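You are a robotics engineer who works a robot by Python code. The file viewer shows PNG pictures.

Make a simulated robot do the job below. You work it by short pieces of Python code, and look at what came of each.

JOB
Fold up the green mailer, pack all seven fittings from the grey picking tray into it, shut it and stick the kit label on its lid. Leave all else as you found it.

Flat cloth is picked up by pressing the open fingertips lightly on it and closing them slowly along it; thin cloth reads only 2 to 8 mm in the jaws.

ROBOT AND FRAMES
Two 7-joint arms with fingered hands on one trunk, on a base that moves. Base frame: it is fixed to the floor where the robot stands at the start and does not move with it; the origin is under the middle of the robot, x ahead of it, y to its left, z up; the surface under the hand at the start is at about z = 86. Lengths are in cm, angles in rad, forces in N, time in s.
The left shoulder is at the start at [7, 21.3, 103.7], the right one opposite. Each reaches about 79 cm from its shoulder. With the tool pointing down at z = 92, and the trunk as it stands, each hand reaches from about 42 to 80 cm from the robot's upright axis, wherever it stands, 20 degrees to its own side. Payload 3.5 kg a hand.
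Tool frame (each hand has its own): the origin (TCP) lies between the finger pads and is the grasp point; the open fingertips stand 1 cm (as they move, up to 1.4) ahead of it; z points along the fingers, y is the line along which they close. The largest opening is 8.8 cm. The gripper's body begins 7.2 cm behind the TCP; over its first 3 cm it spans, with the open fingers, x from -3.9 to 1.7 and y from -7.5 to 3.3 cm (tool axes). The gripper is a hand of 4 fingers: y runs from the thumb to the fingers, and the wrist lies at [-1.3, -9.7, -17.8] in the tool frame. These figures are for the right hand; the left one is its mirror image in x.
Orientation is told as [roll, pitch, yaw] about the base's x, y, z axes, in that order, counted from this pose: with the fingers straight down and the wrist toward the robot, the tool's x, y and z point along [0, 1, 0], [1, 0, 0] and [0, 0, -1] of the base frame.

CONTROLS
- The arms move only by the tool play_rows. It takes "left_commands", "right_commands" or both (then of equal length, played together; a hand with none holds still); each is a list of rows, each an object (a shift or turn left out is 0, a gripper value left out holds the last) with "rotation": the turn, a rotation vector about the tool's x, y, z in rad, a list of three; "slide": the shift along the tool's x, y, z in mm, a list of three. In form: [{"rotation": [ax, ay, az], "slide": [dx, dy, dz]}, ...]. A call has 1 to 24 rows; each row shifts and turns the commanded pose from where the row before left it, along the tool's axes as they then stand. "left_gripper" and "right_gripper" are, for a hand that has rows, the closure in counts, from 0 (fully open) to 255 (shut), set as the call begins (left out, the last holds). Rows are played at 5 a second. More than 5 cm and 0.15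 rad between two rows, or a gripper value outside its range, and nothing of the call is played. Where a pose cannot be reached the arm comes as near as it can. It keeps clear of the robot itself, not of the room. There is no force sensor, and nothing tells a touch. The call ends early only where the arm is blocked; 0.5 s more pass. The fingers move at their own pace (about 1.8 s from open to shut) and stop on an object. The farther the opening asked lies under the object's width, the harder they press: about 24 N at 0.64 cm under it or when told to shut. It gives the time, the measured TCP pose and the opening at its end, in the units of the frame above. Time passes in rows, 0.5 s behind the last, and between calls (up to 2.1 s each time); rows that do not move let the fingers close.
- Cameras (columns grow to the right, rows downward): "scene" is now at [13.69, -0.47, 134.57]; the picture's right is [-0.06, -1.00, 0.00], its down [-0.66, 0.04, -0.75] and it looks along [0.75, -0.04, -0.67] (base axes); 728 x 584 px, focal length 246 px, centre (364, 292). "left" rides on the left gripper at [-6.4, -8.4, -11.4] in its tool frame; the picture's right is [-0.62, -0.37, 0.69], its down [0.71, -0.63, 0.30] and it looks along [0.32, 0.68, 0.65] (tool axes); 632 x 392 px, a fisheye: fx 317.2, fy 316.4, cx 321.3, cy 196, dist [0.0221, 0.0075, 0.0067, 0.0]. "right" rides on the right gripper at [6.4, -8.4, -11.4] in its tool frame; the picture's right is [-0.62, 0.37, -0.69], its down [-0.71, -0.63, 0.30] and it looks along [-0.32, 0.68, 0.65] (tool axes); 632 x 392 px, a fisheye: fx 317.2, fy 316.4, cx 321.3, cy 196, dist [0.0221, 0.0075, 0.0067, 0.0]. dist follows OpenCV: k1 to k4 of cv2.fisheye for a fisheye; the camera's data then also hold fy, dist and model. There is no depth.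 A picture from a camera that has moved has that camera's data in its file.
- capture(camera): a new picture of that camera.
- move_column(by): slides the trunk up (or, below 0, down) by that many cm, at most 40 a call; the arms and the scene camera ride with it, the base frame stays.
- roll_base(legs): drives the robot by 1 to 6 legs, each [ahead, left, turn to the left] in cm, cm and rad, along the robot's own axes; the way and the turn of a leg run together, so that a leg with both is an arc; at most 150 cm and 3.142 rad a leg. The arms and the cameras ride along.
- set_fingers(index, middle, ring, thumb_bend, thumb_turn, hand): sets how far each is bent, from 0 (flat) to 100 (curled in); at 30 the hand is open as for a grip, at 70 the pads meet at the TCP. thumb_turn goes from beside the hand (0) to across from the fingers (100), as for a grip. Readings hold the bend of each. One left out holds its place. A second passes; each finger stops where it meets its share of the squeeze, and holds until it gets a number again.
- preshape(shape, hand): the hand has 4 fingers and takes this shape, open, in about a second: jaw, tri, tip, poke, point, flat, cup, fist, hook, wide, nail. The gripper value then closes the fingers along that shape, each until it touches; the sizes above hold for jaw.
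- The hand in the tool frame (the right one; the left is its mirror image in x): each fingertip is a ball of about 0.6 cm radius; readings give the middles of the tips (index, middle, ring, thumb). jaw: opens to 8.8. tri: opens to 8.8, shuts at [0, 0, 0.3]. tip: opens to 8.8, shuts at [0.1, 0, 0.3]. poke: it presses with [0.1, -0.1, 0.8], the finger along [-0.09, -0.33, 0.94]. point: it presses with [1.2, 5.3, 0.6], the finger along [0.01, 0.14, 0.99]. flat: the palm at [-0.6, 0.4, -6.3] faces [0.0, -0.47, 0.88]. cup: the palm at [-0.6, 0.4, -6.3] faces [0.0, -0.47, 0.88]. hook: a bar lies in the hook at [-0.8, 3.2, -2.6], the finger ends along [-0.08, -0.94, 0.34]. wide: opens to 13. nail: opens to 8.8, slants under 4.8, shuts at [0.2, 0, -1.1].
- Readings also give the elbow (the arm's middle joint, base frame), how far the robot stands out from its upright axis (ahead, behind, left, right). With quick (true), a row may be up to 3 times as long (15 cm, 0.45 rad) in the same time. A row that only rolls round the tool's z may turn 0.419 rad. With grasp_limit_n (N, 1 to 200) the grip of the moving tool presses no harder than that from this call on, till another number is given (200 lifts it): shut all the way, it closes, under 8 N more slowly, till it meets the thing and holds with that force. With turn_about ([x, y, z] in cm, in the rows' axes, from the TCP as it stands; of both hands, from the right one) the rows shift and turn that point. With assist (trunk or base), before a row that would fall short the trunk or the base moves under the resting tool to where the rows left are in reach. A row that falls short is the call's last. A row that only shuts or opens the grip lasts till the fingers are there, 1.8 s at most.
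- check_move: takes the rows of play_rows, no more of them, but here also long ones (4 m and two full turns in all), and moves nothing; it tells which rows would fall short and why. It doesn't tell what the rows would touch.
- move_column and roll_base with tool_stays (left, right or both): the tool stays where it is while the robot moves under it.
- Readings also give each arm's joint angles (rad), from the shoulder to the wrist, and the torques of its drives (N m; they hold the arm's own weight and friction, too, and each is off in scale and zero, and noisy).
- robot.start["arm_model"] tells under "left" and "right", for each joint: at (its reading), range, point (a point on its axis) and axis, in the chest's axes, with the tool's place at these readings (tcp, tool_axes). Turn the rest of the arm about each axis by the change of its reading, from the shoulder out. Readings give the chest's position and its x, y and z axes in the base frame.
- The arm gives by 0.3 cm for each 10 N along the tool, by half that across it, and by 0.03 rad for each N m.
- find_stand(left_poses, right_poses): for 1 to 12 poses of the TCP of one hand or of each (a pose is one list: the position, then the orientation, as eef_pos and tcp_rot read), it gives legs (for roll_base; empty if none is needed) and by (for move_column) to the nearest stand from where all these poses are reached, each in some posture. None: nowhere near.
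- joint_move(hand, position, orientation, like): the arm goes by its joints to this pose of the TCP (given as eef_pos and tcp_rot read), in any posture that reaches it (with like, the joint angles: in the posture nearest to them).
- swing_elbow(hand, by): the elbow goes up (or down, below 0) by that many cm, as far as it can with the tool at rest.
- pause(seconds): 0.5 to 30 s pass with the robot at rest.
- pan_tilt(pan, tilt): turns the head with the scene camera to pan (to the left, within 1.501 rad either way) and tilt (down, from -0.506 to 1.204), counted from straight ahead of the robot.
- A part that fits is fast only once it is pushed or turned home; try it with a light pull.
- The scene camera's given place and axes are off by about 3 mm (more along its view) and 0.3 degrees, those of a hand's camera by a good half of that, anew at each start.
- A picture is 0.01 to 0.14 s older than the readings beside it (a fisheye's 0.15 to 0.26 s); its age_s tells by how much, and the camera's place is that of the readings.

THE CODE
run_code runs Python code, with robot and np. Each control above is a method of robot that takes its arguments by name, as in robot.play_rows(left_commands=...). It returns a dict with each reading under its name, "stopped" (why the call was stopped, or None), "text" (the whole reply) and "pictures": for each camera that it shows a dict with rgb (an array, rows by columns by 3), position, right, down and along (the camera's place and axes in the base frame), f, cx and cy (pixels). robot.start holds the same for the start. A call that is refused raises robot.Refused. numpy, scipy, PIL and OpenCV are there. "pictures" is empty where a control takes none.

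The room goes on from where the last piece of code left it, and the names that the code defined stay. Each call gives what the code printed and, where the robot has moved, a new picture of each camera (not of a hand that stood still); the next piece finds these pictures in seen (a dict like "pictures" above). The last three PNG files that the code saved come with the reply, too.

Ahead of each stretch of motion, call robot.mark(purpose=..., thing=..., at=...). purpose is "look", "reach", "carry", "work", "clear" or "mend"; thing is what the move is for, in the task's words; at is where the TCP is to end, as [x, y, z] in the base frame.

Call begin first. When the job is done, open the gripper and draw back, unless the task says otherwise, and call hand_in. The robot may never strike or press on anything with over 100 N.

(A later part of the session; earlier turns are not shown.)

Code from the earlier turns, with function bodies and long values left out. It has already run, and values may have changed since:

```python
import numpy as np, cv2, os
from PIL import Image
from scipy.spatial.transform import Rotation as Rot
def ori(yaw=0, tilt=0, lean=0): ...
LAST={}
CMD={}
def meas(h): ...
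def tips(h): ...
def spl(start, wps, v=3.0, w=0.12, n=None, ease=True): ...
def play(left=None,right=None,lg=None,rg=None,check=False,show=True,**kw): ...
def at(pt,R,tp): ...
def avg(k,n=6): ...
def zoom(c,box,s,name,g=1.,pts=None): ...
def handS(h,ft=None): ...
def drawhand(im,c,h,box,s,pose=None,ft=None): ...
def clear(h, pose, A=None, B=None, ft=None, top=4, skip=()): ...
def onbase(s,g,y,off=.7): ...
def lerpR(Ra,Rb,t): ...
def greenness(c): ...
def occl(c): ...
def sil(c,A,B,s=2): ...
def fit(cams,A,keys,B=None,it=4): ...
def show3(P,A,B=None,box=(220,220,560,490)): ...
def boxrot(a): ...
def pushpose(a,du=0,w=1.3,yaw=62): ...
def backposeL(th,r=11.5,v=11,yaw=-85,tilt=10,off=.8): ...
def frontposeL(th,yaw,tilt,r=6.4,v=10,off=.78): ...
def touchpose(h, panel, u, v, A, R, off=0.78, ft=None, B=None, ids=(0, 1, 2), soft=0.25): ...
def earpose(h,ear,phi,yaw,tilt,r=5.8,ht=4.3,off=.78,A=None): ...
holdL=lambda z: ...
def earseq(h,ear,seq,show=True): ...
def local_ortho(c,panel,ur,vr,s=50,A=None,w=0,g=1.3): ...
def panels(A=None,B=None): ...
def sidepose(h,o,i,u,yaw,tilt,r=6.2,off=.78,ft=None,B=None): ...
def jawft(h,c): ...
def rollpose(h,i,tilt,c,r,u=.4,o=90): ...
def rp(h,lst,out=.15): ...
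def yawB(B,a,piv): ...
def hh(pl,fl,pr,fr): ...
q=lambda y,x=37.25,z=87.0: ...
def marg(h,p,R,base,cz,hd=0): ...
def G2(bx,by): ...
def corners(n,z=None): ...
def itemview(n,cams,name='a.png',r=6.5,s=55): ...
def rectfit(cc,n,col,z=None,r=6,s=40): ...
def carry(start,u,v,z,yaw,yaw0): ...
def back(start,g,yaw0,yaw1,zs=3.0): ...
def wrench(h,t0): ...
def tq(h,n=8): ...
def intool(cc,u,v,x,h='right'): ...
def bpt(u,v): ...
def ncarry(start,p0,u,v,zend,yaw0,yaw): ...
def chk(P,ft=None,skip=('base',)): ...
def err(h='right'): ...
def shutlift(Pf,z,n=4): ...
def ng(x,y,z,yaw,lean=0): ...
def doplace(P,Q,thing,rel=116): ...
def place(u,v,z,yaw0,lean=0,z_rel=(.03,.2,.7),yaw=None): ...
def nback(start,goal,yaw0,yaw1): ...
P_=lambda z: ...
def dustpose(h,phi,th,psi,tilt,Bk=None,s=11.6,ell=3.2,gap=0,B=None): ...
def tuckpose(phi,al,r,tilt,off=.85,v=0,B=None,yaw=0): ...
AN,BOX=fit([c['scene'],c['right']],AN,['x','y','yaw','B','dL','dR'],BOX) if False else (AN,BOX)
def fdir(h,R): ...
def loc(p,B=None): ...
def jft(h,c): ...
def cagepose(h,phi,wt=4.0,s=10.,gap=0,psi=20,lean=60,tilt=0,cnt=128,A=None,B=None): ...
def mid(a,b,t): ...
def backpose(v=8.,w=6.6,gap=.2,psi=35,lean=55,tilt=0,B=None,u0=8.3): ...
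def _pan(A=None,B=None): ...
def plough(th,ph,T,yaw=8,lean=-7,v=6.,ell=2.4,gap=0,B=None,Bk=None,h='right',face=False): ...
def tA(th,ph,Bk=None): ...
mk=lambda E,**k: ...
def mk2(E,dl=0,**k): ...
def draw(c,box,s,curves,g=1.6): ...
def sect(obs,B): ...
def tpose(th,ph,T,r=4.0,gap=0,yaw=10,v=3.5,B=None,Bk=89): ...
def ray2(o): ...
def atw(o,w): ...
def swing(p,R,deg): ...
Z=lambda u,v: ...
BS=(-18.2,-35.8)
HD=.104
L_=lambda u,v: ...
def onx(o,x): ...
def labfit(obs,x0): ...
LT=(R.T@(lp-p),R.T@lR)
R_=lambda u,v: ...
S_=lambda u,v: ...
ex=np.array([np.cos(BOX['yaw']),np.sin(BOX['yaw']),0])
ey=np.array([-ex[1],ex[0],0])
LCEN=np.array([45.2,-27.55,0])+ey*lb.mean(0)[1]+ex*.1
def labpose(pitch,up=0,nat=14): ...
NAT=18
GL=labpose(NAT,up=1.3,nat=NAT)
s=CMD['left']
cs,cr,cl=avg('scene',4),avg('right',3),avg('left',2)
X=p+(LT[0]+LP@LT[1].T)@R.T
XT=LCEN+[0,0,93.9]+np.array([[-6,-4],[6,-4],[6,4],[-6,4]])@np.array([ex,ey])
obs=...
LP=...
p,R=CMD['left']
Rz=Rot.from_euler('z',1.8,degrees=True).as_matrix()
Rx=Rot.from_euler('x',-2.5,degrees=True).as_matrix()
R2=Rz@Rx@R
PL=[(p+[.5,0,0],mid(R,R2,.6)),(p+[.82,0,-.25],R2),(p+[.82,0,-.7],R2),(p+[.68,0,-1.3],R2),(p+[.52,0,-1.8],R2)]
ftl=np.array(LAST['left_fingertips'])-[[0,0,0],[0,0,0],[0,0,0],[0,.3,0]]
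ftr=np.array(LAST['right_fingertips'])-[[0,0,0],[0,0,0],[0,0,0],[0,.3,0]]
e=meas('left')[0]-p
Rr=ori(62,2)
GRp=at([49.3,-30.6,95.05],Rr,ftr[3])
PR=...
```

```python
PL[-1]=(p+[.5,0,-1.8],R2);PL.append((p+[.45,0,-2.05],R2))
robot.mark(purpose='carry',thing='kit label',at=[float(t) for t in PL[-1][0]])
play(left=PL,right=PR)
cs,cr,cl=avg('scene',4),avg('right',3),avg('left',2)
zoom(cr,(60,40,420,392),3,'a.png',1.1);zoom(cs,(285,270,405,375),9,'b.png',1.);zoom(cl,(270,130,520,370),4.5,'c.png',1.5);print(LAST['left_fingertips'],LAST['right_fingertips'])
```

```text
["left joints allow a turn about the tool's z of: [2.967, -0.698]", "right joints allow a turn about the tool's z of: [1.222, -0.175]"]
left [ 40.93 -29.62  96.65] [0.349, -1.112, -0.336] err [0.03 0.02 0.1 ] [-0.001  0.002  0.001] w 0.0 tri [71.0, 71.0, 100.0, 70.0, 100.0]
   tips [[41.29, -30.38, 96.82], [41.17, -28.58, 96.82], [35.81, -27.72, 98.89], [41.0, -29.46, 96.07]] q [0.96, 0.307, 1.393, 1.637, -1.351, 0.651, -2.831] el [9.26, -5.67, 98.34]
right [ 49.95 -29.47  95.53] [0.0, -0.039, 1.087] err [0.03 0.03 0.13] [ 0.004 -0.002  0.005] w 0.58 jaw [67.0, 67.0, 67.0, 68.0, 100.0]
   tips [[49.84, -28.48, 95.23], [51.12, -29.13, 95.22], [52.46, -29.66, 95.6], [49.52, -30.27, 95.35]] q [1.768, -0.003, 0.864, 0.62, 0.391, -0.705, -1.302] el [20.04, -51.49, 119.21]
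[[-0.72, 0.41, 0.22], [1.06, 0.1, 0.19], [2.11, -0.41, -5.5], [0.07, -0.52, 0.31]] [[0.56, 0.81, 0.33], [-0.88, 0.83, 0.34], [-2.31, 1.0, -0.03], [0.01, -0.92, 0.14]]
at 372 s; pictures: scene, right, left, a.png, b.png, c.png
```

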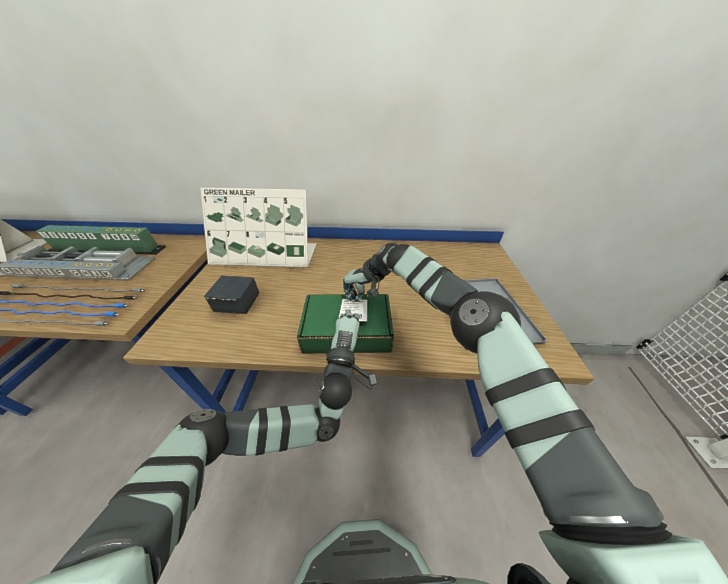

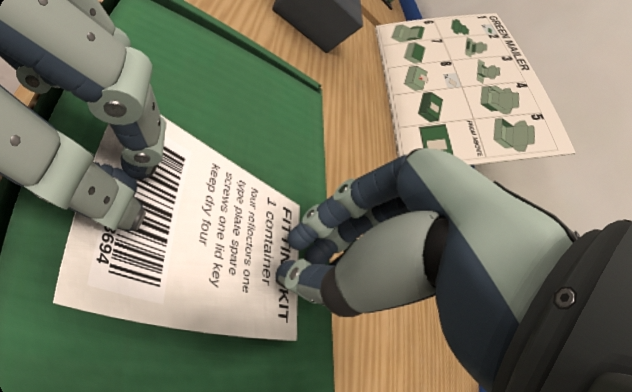

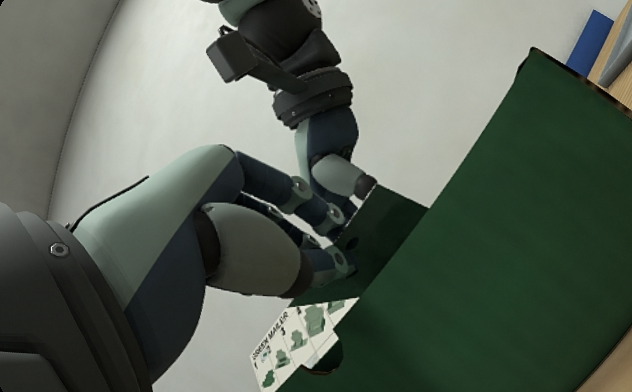

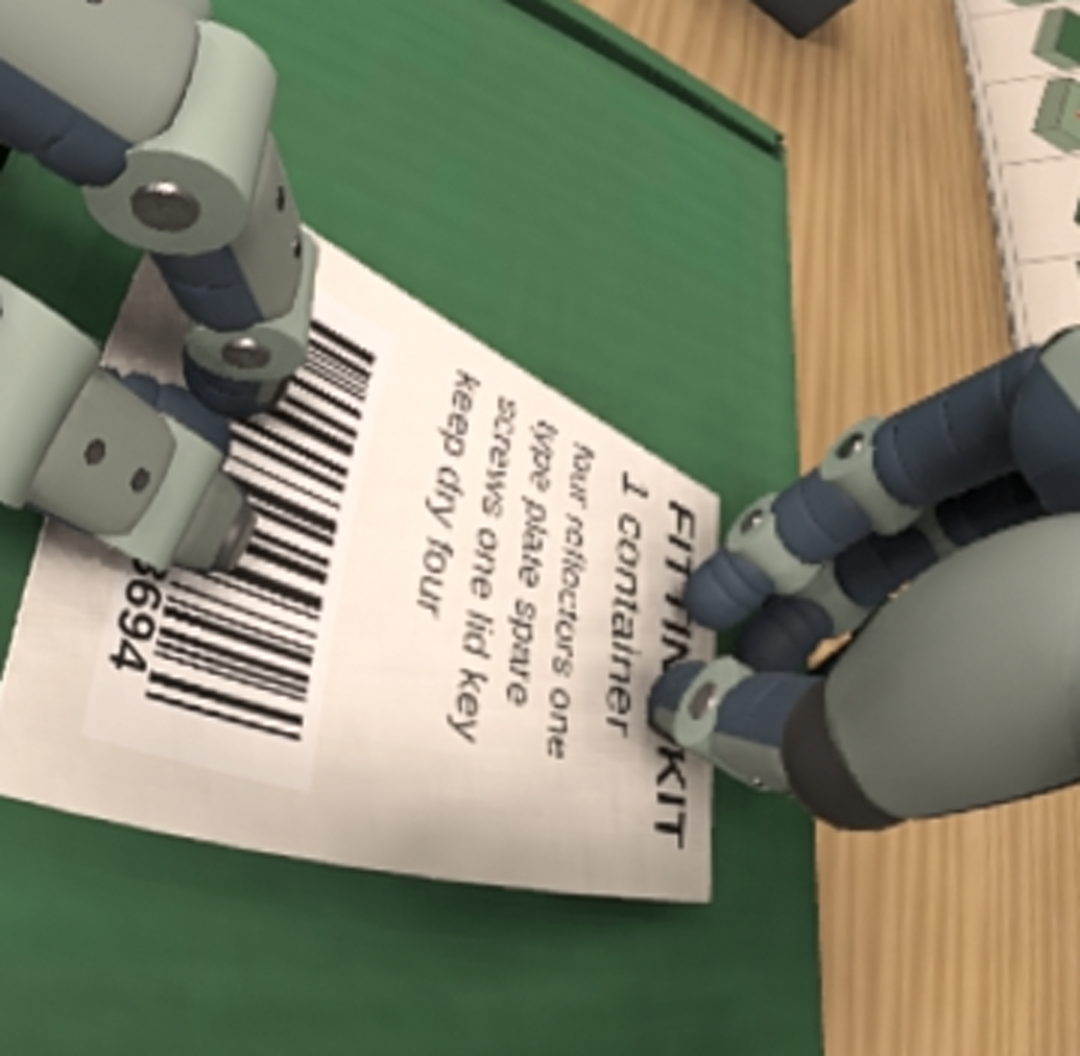

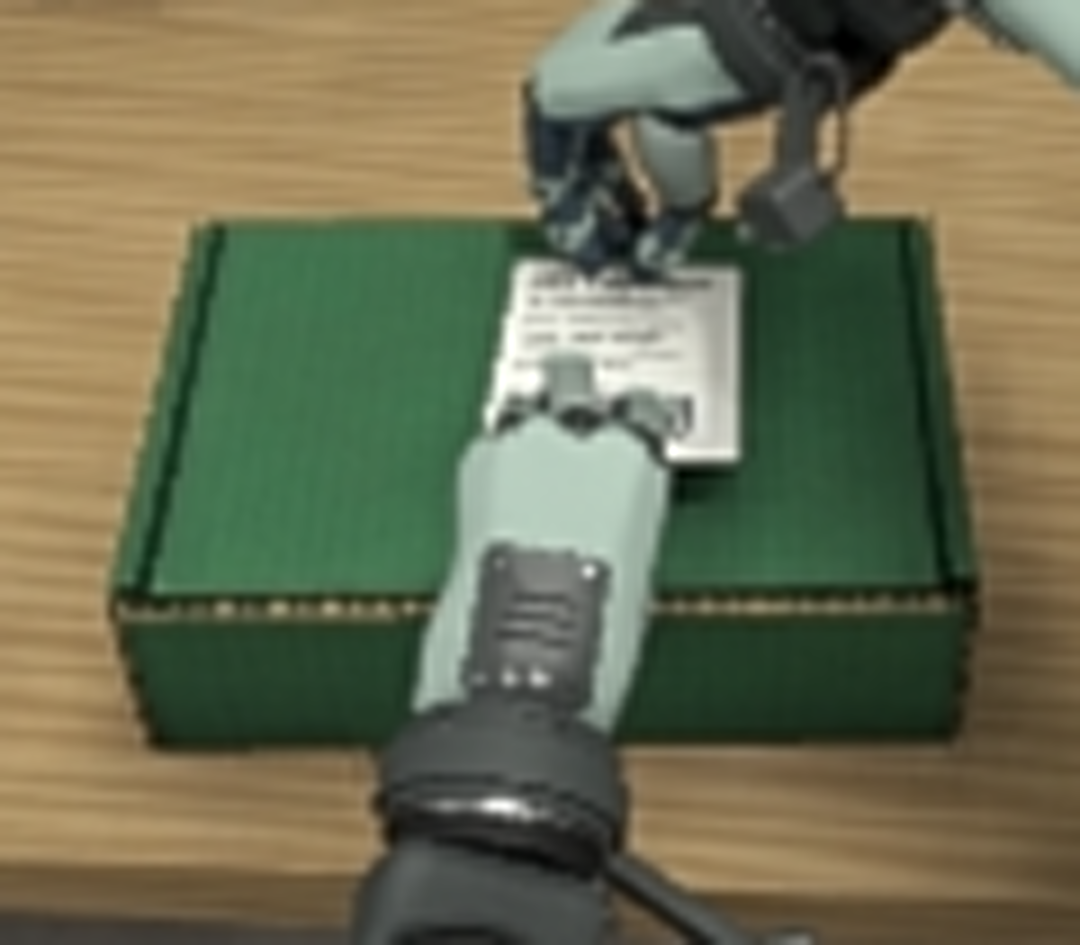

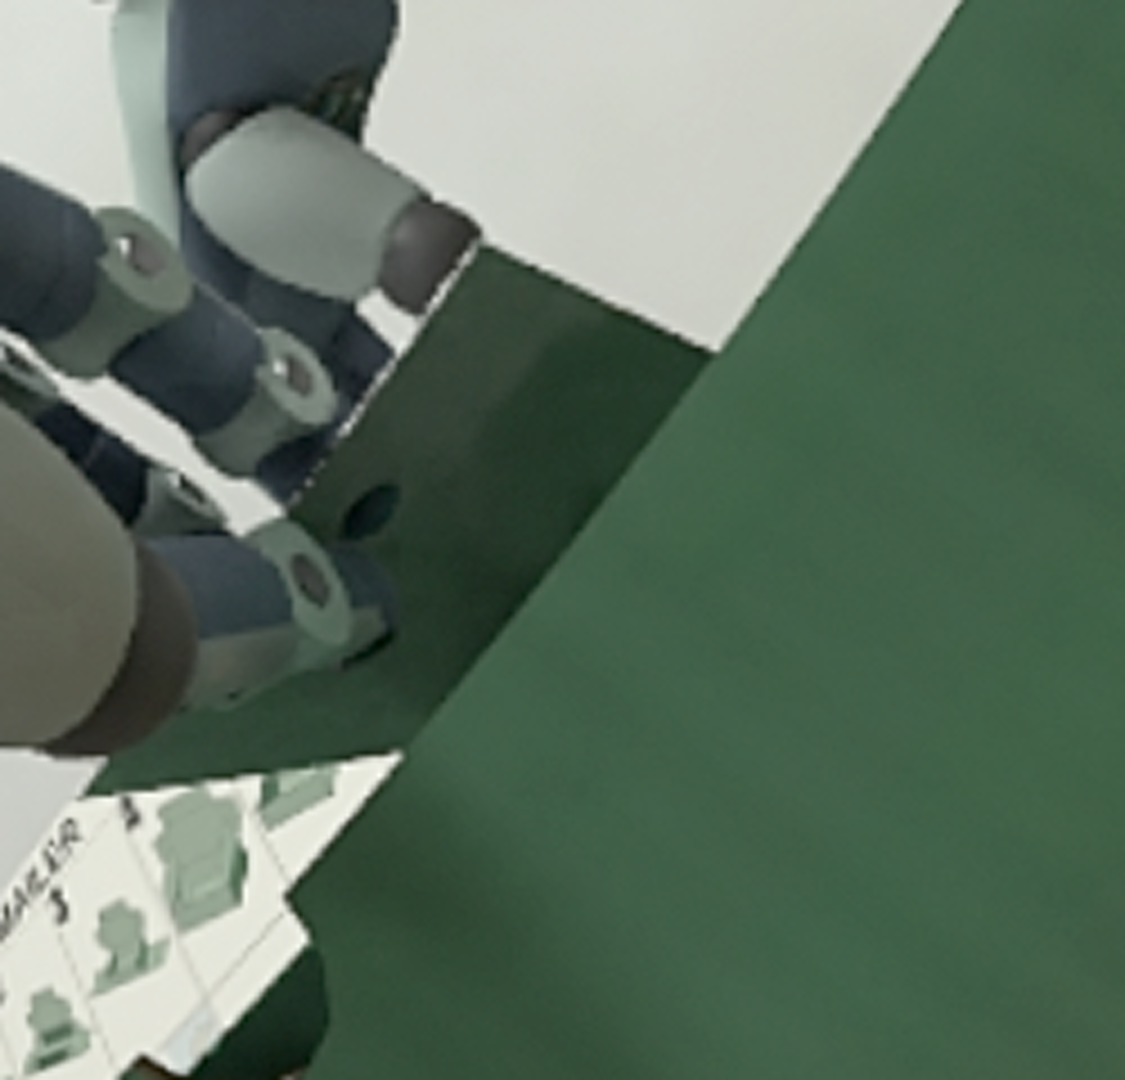

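```python
pl,Rl=CMD['left'];pr,Rr=CMD['right']
PR1=[(pr+[0,0,-.3],Rr),(pr+[0,0,-.55],Rr)]
Gp=(np.array([31,-13,101.]),ori(-12,45))
PL2=[(pl+[0,0,.15],Rl),(pl+[0,0,.35],Rl),(pl+[-.5,0,.4],Rl),(pl+[-1.6,.1,.4],Rl),(pl+[-3.0,.5,.6],Rl)]
PL2+=spl(PL2[-1],[(pl+[-5.5,3.5,1.8],mid(Rl,Gp[1],.25)),Gp],v=4.2)
PR2=[(pr+[0,0,-z_],Rr) for z_ in (.58,.62,.68,.8,.9,.95)]
print([clear('left',q_,AN,ft=jft('left',215)*[[1],[1],[0],[1]]+[[0,0,0],[0,0,0],[2.1,-.4,-5.4],[0,0,0]],top=1) for q_ in PL2])
play(left=PL2,right=PR2,check=True)
```

```text
['thumb/lid-:0.1', 'thumb/lid-:0.3', 'thumb/F+:0.3', 'thumb/F+:0.2', 'thumb/F-:0.4', 'thumb_tip/F-:1.7', 'thumb_tip/F-:3.0', 'thumb_tip/F-:4.6', 'thumb_tip/F-:5.9', 'thumb_tip/oL-:6.6', 'thumb_tip/oL-:7.5']
every row is in reach
left fingertips at the last pose, as now bent (base frame): [[31.3, -13.8, 101.2], [31.5, -12.0, 100.9], [27.4, -10.1, 104.6], [30.9, -12.9, 100.5]]
right fingertips at the last pose, as now bent (base frame): [[49.9, -28.5, 94.2], [51.1, -29.1, 94.2], [52.4, -29.7, 94.5], [49.5, -30.3, 94.2]]
at 372 s; pictures: scene
```

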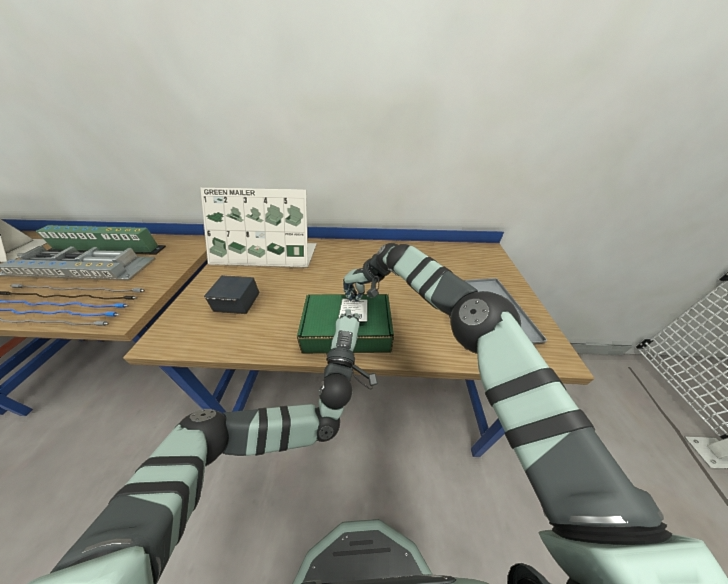

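```python
PL2=[(pl+[0,0,.25],Rl),(pl+[0,0,.5],Rl),(pl+[-.4,0,.6],Rl),(pl+[-1.5,.1,.6],Rl),(pl+[-3.0,.5,.8],Rl),(pl+[-4.2,1.2,1.1],Rl)]
robot.mark(purpose='work',thing='kit label',at=[float(t) for t in PR1[-1][0]])
play(right=PR1,show=False);print(meas('right')[0]-CMD['right'][0])
robot.mark(purpose='clear',thing='kit label',at=[float(t) for t in PL2[-1][0]])
play(left=PL2,right=PR2,lg=212)
cs,cr,cl=avg('scene',4),avg('right',3),avg('left',2)
zoom(cr,(40,40,420,392),3,'a.png',1.1);zoom(cs,(285,270,405,375),9,'b.png',1.);print(LAST['left_fingertips'],LAST['right_fingertips'])
```

```text
["right joints allow a turn about the tool's z of: [1.222, -0.175]"]
[0.07272503 0.10297627 0.65586648]
["left joints allow a turn about the tool's z of: [3.142, 0.0]", "right joints allow a turn about the tool's z of: [1.222, -0.175]"]
left [ 36.78 -28.42  97.67] [0.348, -1.112, -0.344] err [0.08 0.02 0.02] [-0.001  0.002 -0.008] w 1.5 tri [63.0, 63.0, 95.0, 63.0, 100.0]
   tips [[37.62, -29.26, 98.6], [37.58, -27.87, 98.86], [32.47, -26.37, 99.43], [36.47, -28.16, 96.29]] q [0.888, 0.377, 1.415, 1.845, -1.445, 0.599, -3.019] el [7.61, -3.7, 97.56]
right [ 49.94 -29.4   95.07] [-0.003, -0.038, 1.085] err [0.02 0.1  0.62] [ 0.001 -0.004  0.003] w 0.7 jaw [67.0, 67.0, 67.0, 66.0, 100.0]
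   tips [[49.83, -28.41, 94.77], [51.11, -29.07, 94.76], [52.45, -29.6, 95.14], [49.44, -30.4, 94.76]] q [1.745, -0.017, 0.852, 0.585, 0.375, -0.716, -1.3] el [20.26, -50.81, 119.07]
[[-0.67, 1.31, 0.35], [0.75, 1.32, 0.25], [2.17, -0.52, -4.57], [0.04, -1.41, 0.3]] [[0.56, 0.81, 0.33], [-0.88, 0.83, 0.34], [-2.31, 1.0, -0.03], [-0.03, -1.13, 0.27]]
at 374 s; pictures: scene, right, left, a.png, b.png
```

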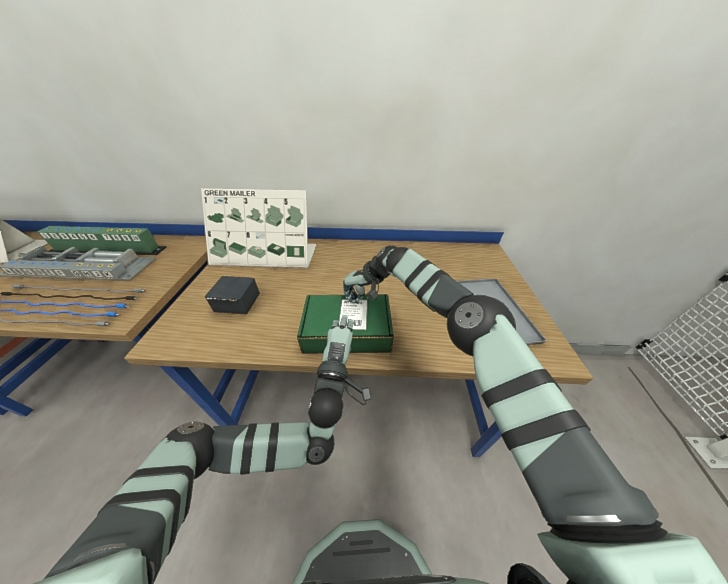

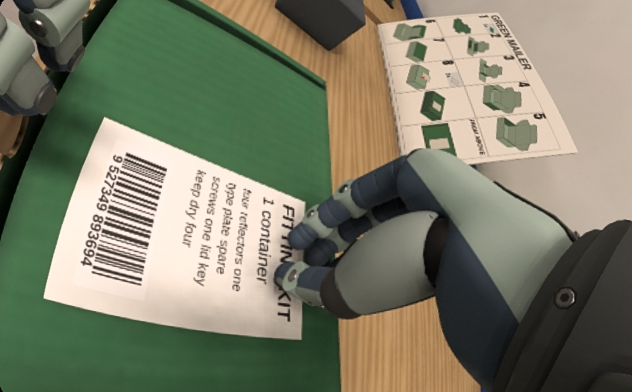

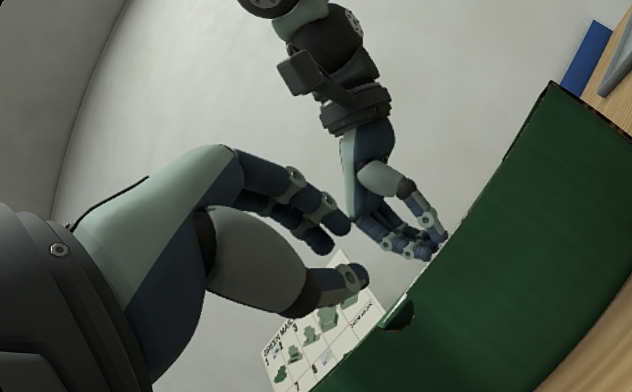

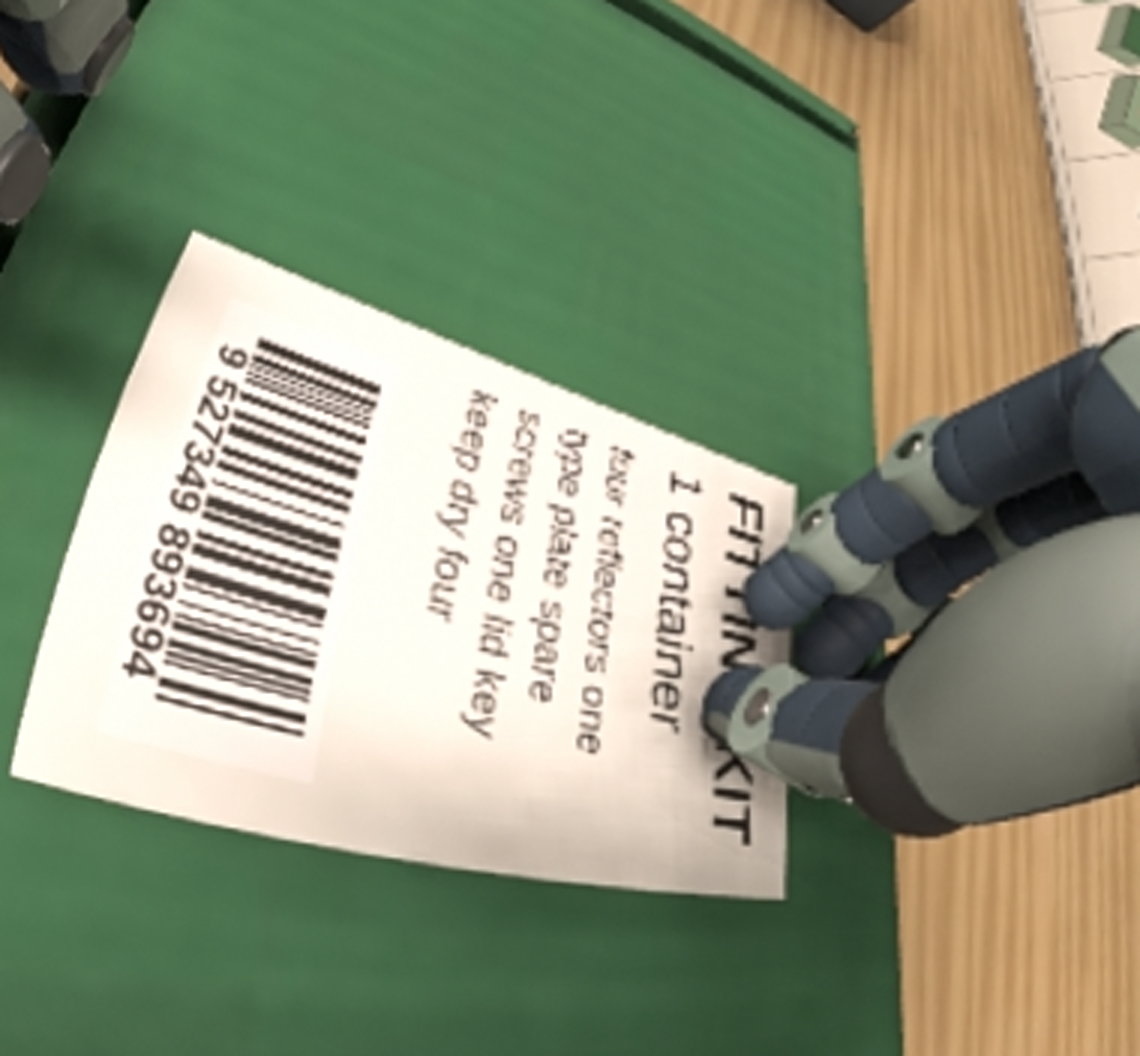

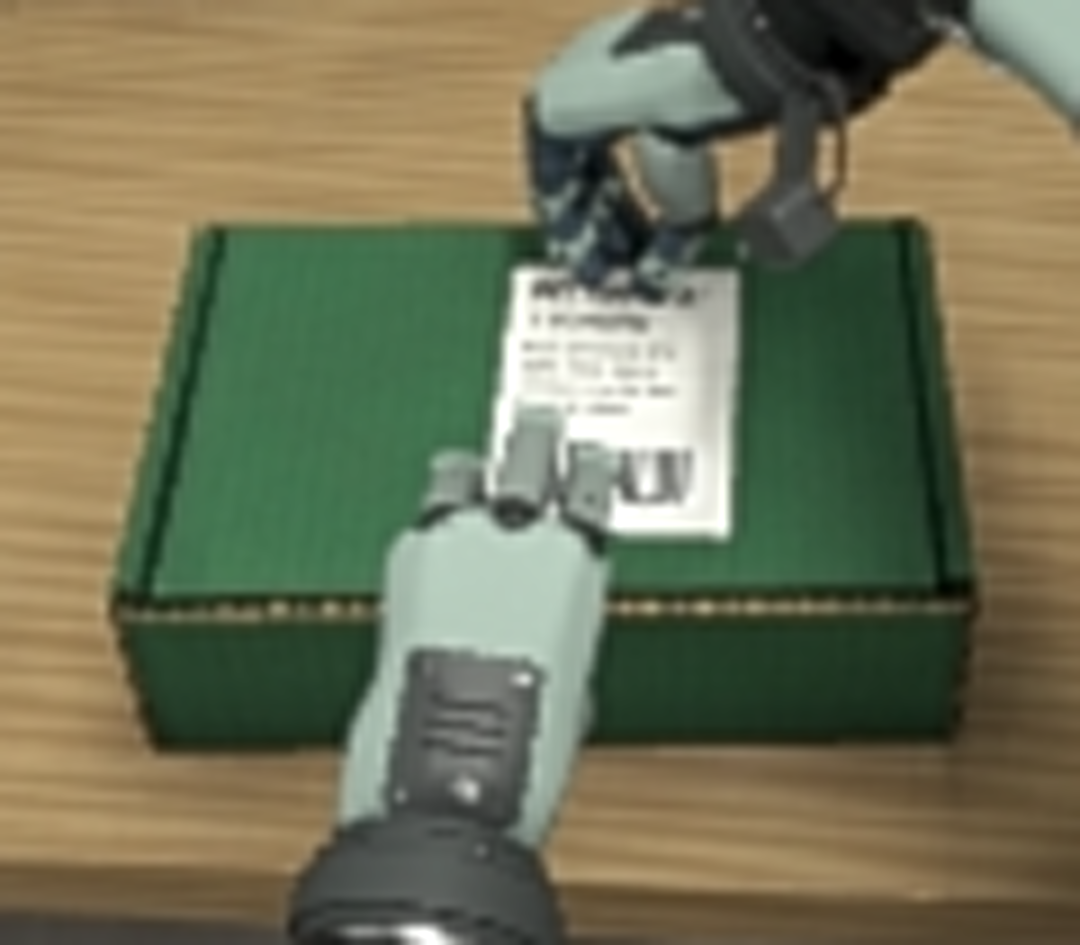

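```python
pl,Rl=CMD['left'];pr,Rr=CMD['right'];cr0=cr
Gp=(np.array([30,-8,102.]),ori(-10,38))
PL=spl(CMD['left'],[(pl+[-2.2,4.5,1.5],mid(Rl,Gp[1],.3)),Gp],v=4.2)
Rr2=ori(56,2);pc=np.array([45.0,-29.3,96.0])
PR=[(pr+[0,0,1.0],Rr),(pr+[-.3,0,1.9],Rr),(pr+[-1.8,0,2.3],mid(Rr,Rr2,.4)),(pc+[1.2,0,.6],mid(Rr,Rr2,.8)),(pc+[.1,0,.2],Rr2),(pc+[0,0,-.3],Rr2)]
robot.mark(purpose='work',thing='kit label',at=[45.0,-29.3,94.3])
play(left=PL,right=PR,lg=0,show=False);t0=np.array(LAST['right_joint torques']);print(meas('right')[0]-CMD['right'][0])
play(right=[(pc+[0,0,-z_],Rr2) for z_ in (.9,1.35,1.65,1.7,1.7)]);print(wrench('right',t0).round(1))
cs,cr,cl=avg('scene',4),avg('right',3),avg('left',2)
zoom(cs,(285,270,405,375),9,'b.png',1.);zoom(cl,(400,0,632,300),3.5,'a.png',1.4)
```

```text
["left joints allow a turn about the tool's z of: [1.92, -0.349]", "right joints allow a turn about the tool's z of: [1.396, -0.698]"]
[-0.06 -0.03 -0.02]
["right joints allow a turn about the tool's z of: [1.396, -0.698]"]
right [ 45.01 -29.32  94.91] [-0.001, -0.035, 0.981] err [ 0.01 -0.02  0.61] [-0.    -0.001  0.004] w 0.66 jaw [67.0, 67.0, 67.0, 67.0, 100.0]
   tips [[45.0, -28.33, 94.61], [46.21, -29.11, 94.6], [47.48, -29.78, 94.98], [44.43, -30.18, 94.58]] q [1.852, 0.192, 1.023, 1.124, 0.513, -0.316, -1.23] el [19.94, -56.53, 122.51]
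[-0.9 -1.6  8.8]
at 379 s; pictures: scene, right, left, b.png, a.png
```

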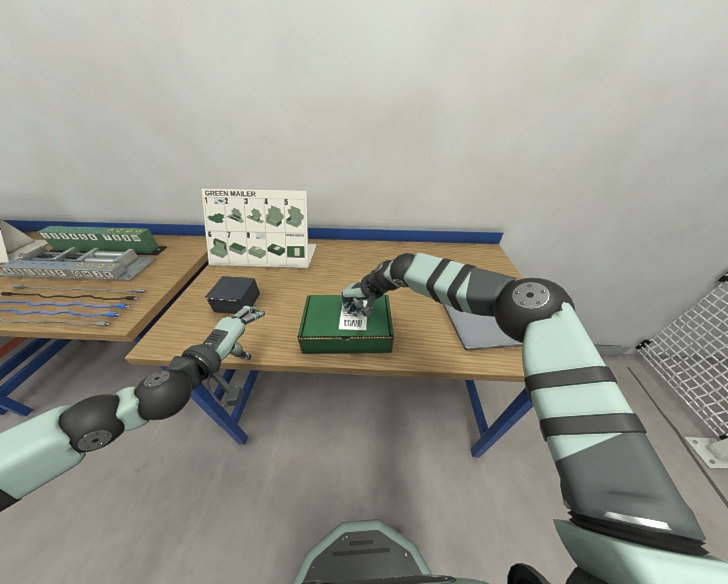

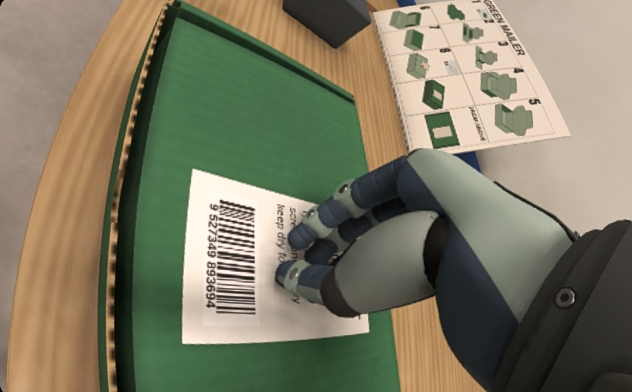

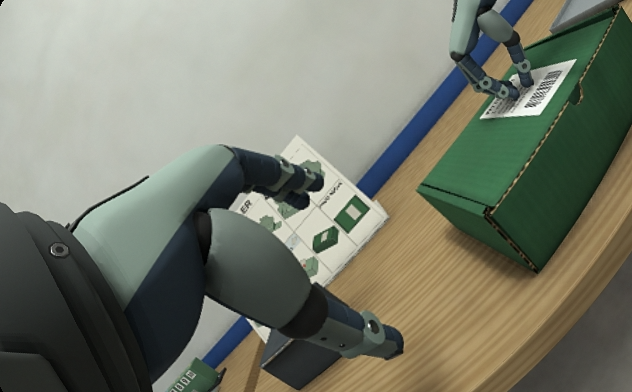

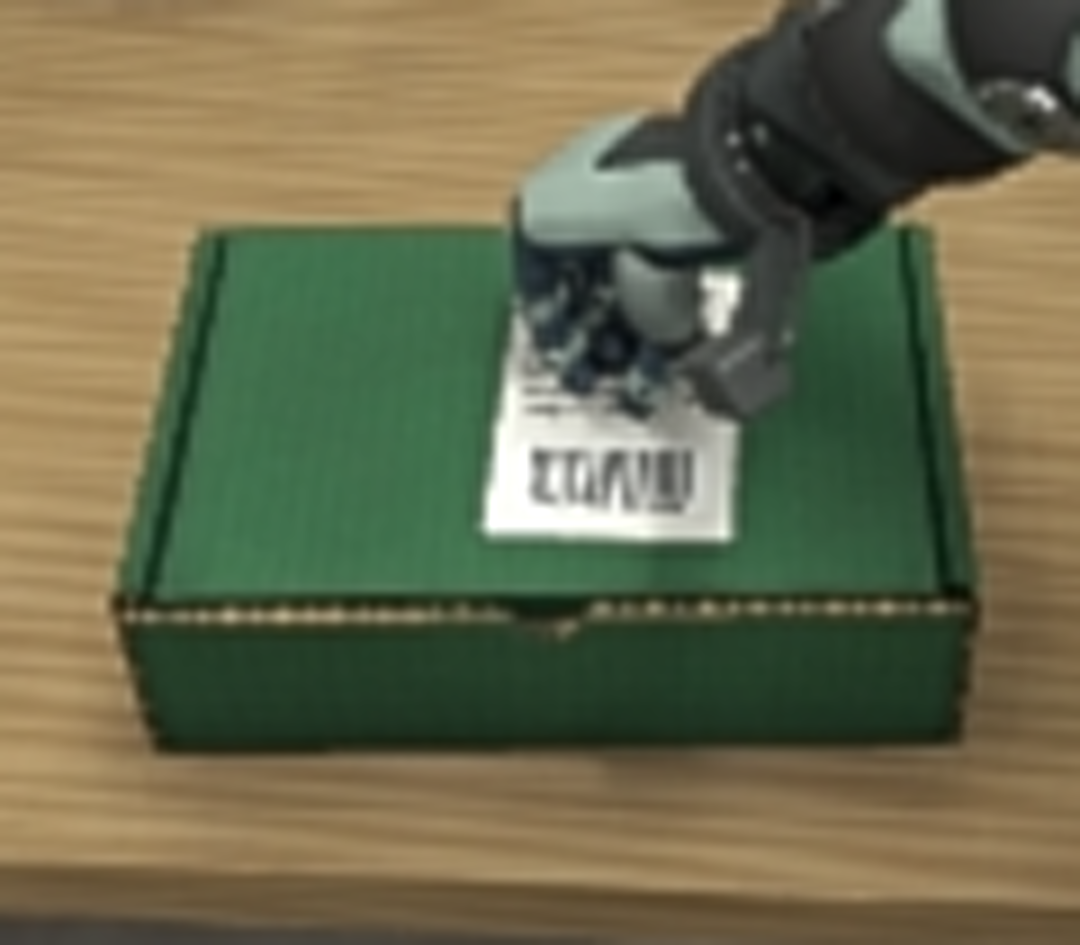

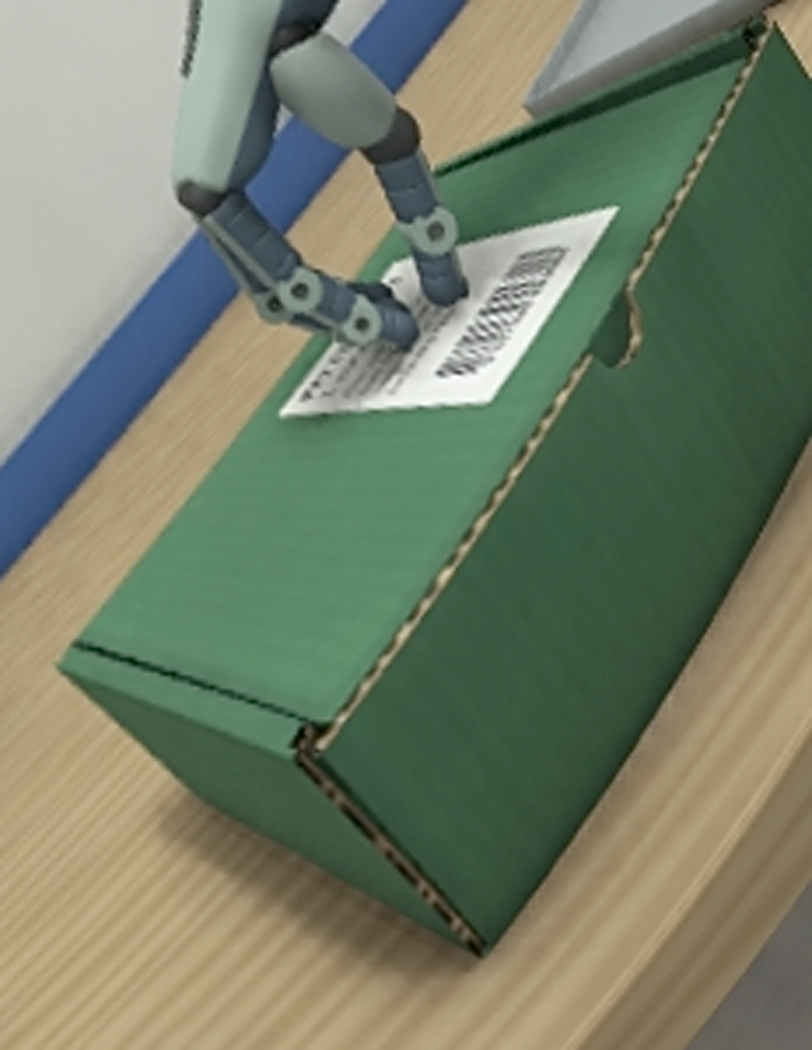

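```python
cs0,cl0=cs,cl
robot.mark(purpose='work',thing='kit label',at=[43.5,-29.4,94.7])
play(right=[(pc+[-a,-.05*a,-z_],Rr2) for a,z_ in ((0,1.4),(.4,1.3),(1.0,1.32),(1.6,1.35))]);print(wrench('right',t0).round(1))
cs,cr,cl=avg('scene',4),avg('right',3),avg('left',3)
Image.fromarray(np.hstack([zoom(k,(460,30,610,150),5,None,1.2) for k in (cl0,cl)])).save('a.png')
zoom(cr,(80,0,450,392),3,'b.png',1.1)
```

```text
["right joints allow a turn about the tool's z of: [1.571, -0.873]"]
right [ 43.57 -29.44  94.82] [-0.002, -0.034, 0.979] err [ 0.17 -0.06  0.17] [-0.002 -0.001  0.002] w 0.6 jaw [67.0, 66.0, 67.0, 68.0, 100.0]
   tips [[43.56, -28.45, 94.52], [44.9, -29.12, 94.59], [46.04, -29.9, 94.89], [43.08, -30.18, 94.71]] q [1.876, 0.232, 1.031, 1.237, 0.518, -0.255, -1.203] el [20.0, -57.87, 123.23]
[ 2.  -0.3  3. ]
at 380 s; pictures: scene, right, a.png, b.png
```

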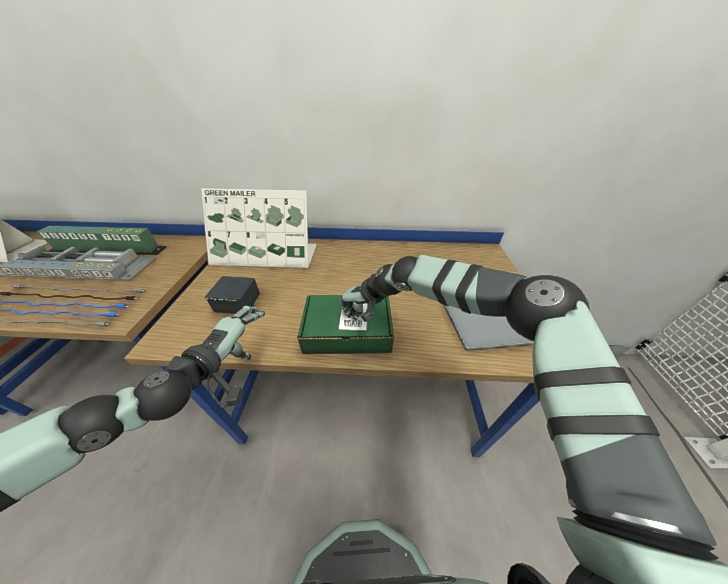

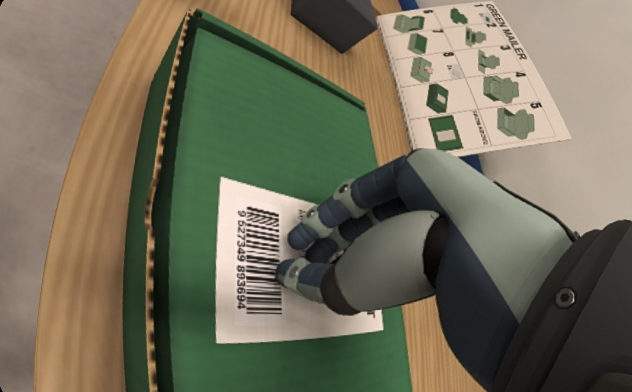

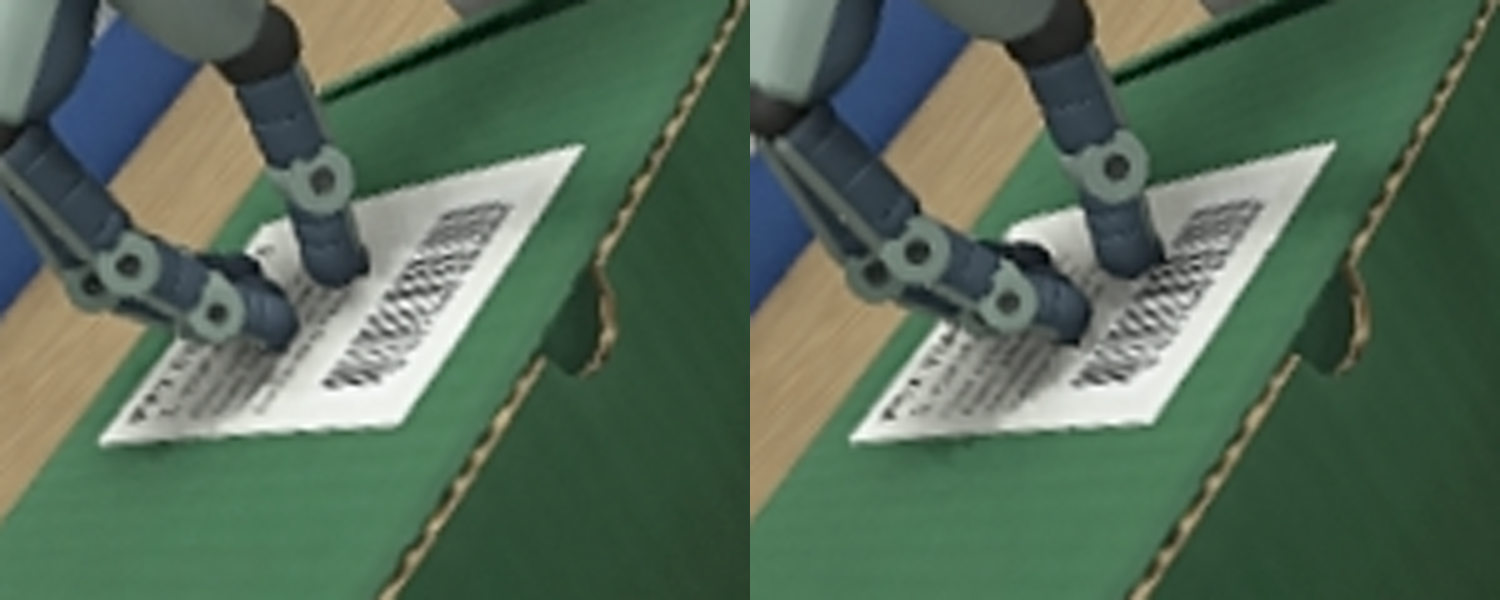

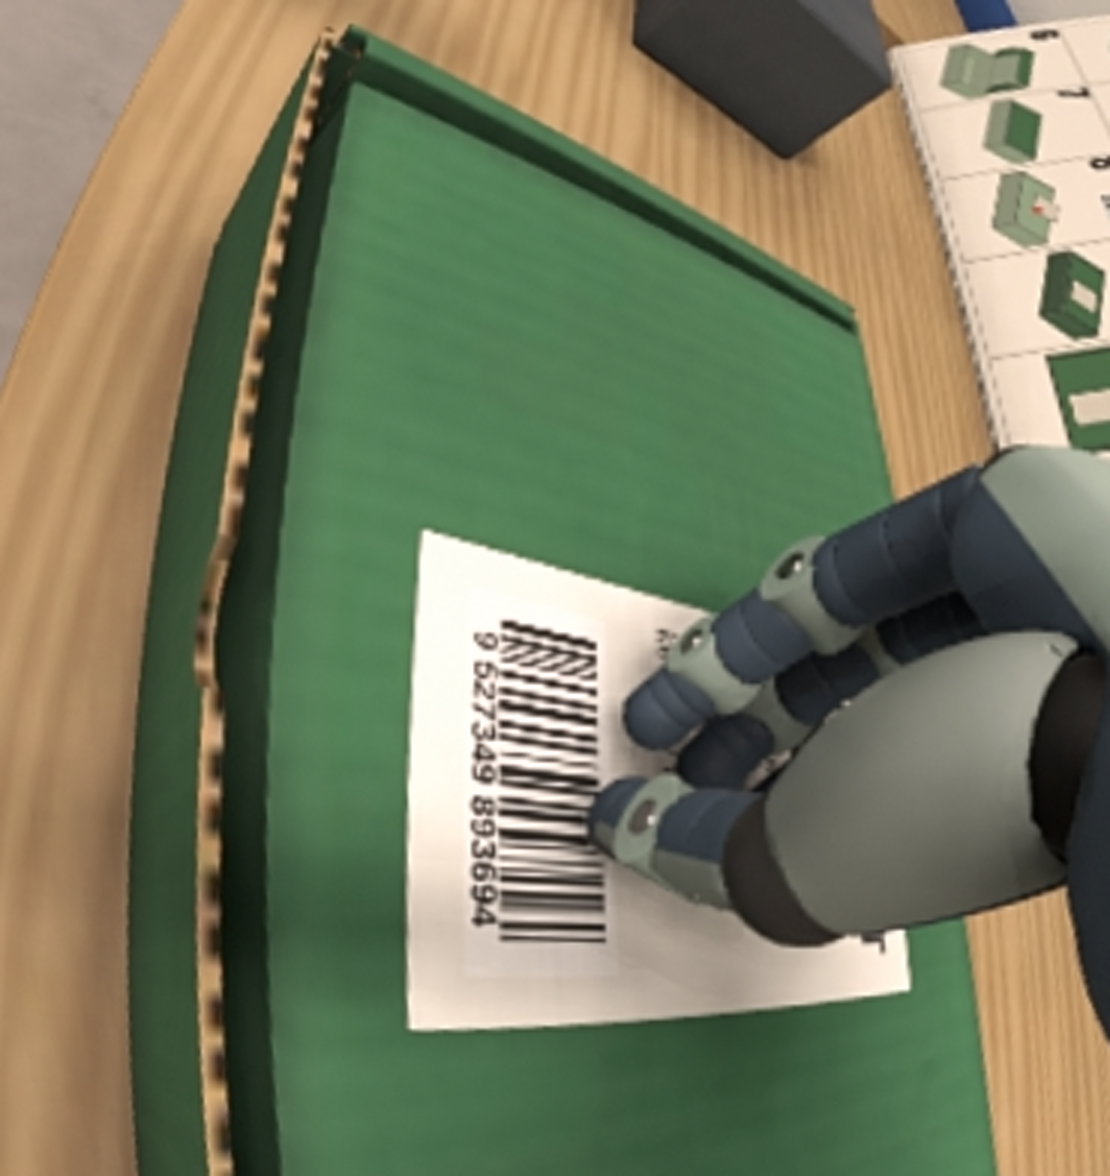

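```python
robot.mark(purpose='work',thing='kit label',at=[41.2,-29.5,94.3])
play(right=[(pc+[-a,-.05*a,-z_],Rr2) for a,z_ in ((2.5,1.38),(3.3,1.42),(3.8,1.5),(3.8,1.8),(3.8,1.8))],show=False);print(wrench('right',t0).round(1))
p,R=CMD['right'];G=(np.array([33,-50,104.]),ori(38,14))
P=[(p+[0,0,1.0],R)]+spl((p+[0,0,1.0],R),[(p+[-.3,-.8,5],R),(np.array([38,-38,102.5]),ori(49,7)),G],v=4.2)
robot.mark(purpose='clear',thing='mailer with its label',at=[float(t) for t in G[0]])
play(right=P[:2],show=False);play(right=P[2:],rg=0)
cs,cr,cl=avg('scene',6),avg('right',3),avg('left',3)
zoom(cs,(185,255,565,385),4,'a.png',1.1);zoom(cl,(400,0,632,300),4,'b.png',1.4);zoom(cr,(60,0,420,300),3.4,'c.png',1.3)
```

```text
["right joints allow a turn about the tool's z of: [1.571, -1.047]"]
[ 4.3 -0.1  7.9]
["right joints allow a turn about the tool's z of: [1.571, -1.047]"]
["right joints allow a turn about the tool's z of: [4.538, -3.142]"]
right [ 32.97 -49.99 103.82] [-0.001, -0.243, 0.665] err [-0.03  0.01 -0.18] [-0.002  0.     0.002] w 8.19 jaw [31.0, 30.0, 30.0, 34.0, 98.0]
   tips [[36.4, -46.68, 104.68], [37.48, -47.67, 104.75], [38.22, -48.72, 105.06], [29.21, -52.98, 102.54]] q [2.318, 1.15, 0.993, 2.182, 0.698, 0.101, -1.091] el [5.13, -81.03, 124.03]
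at 386 s; pictures: scene, right, a.png, b.png, c.png
```

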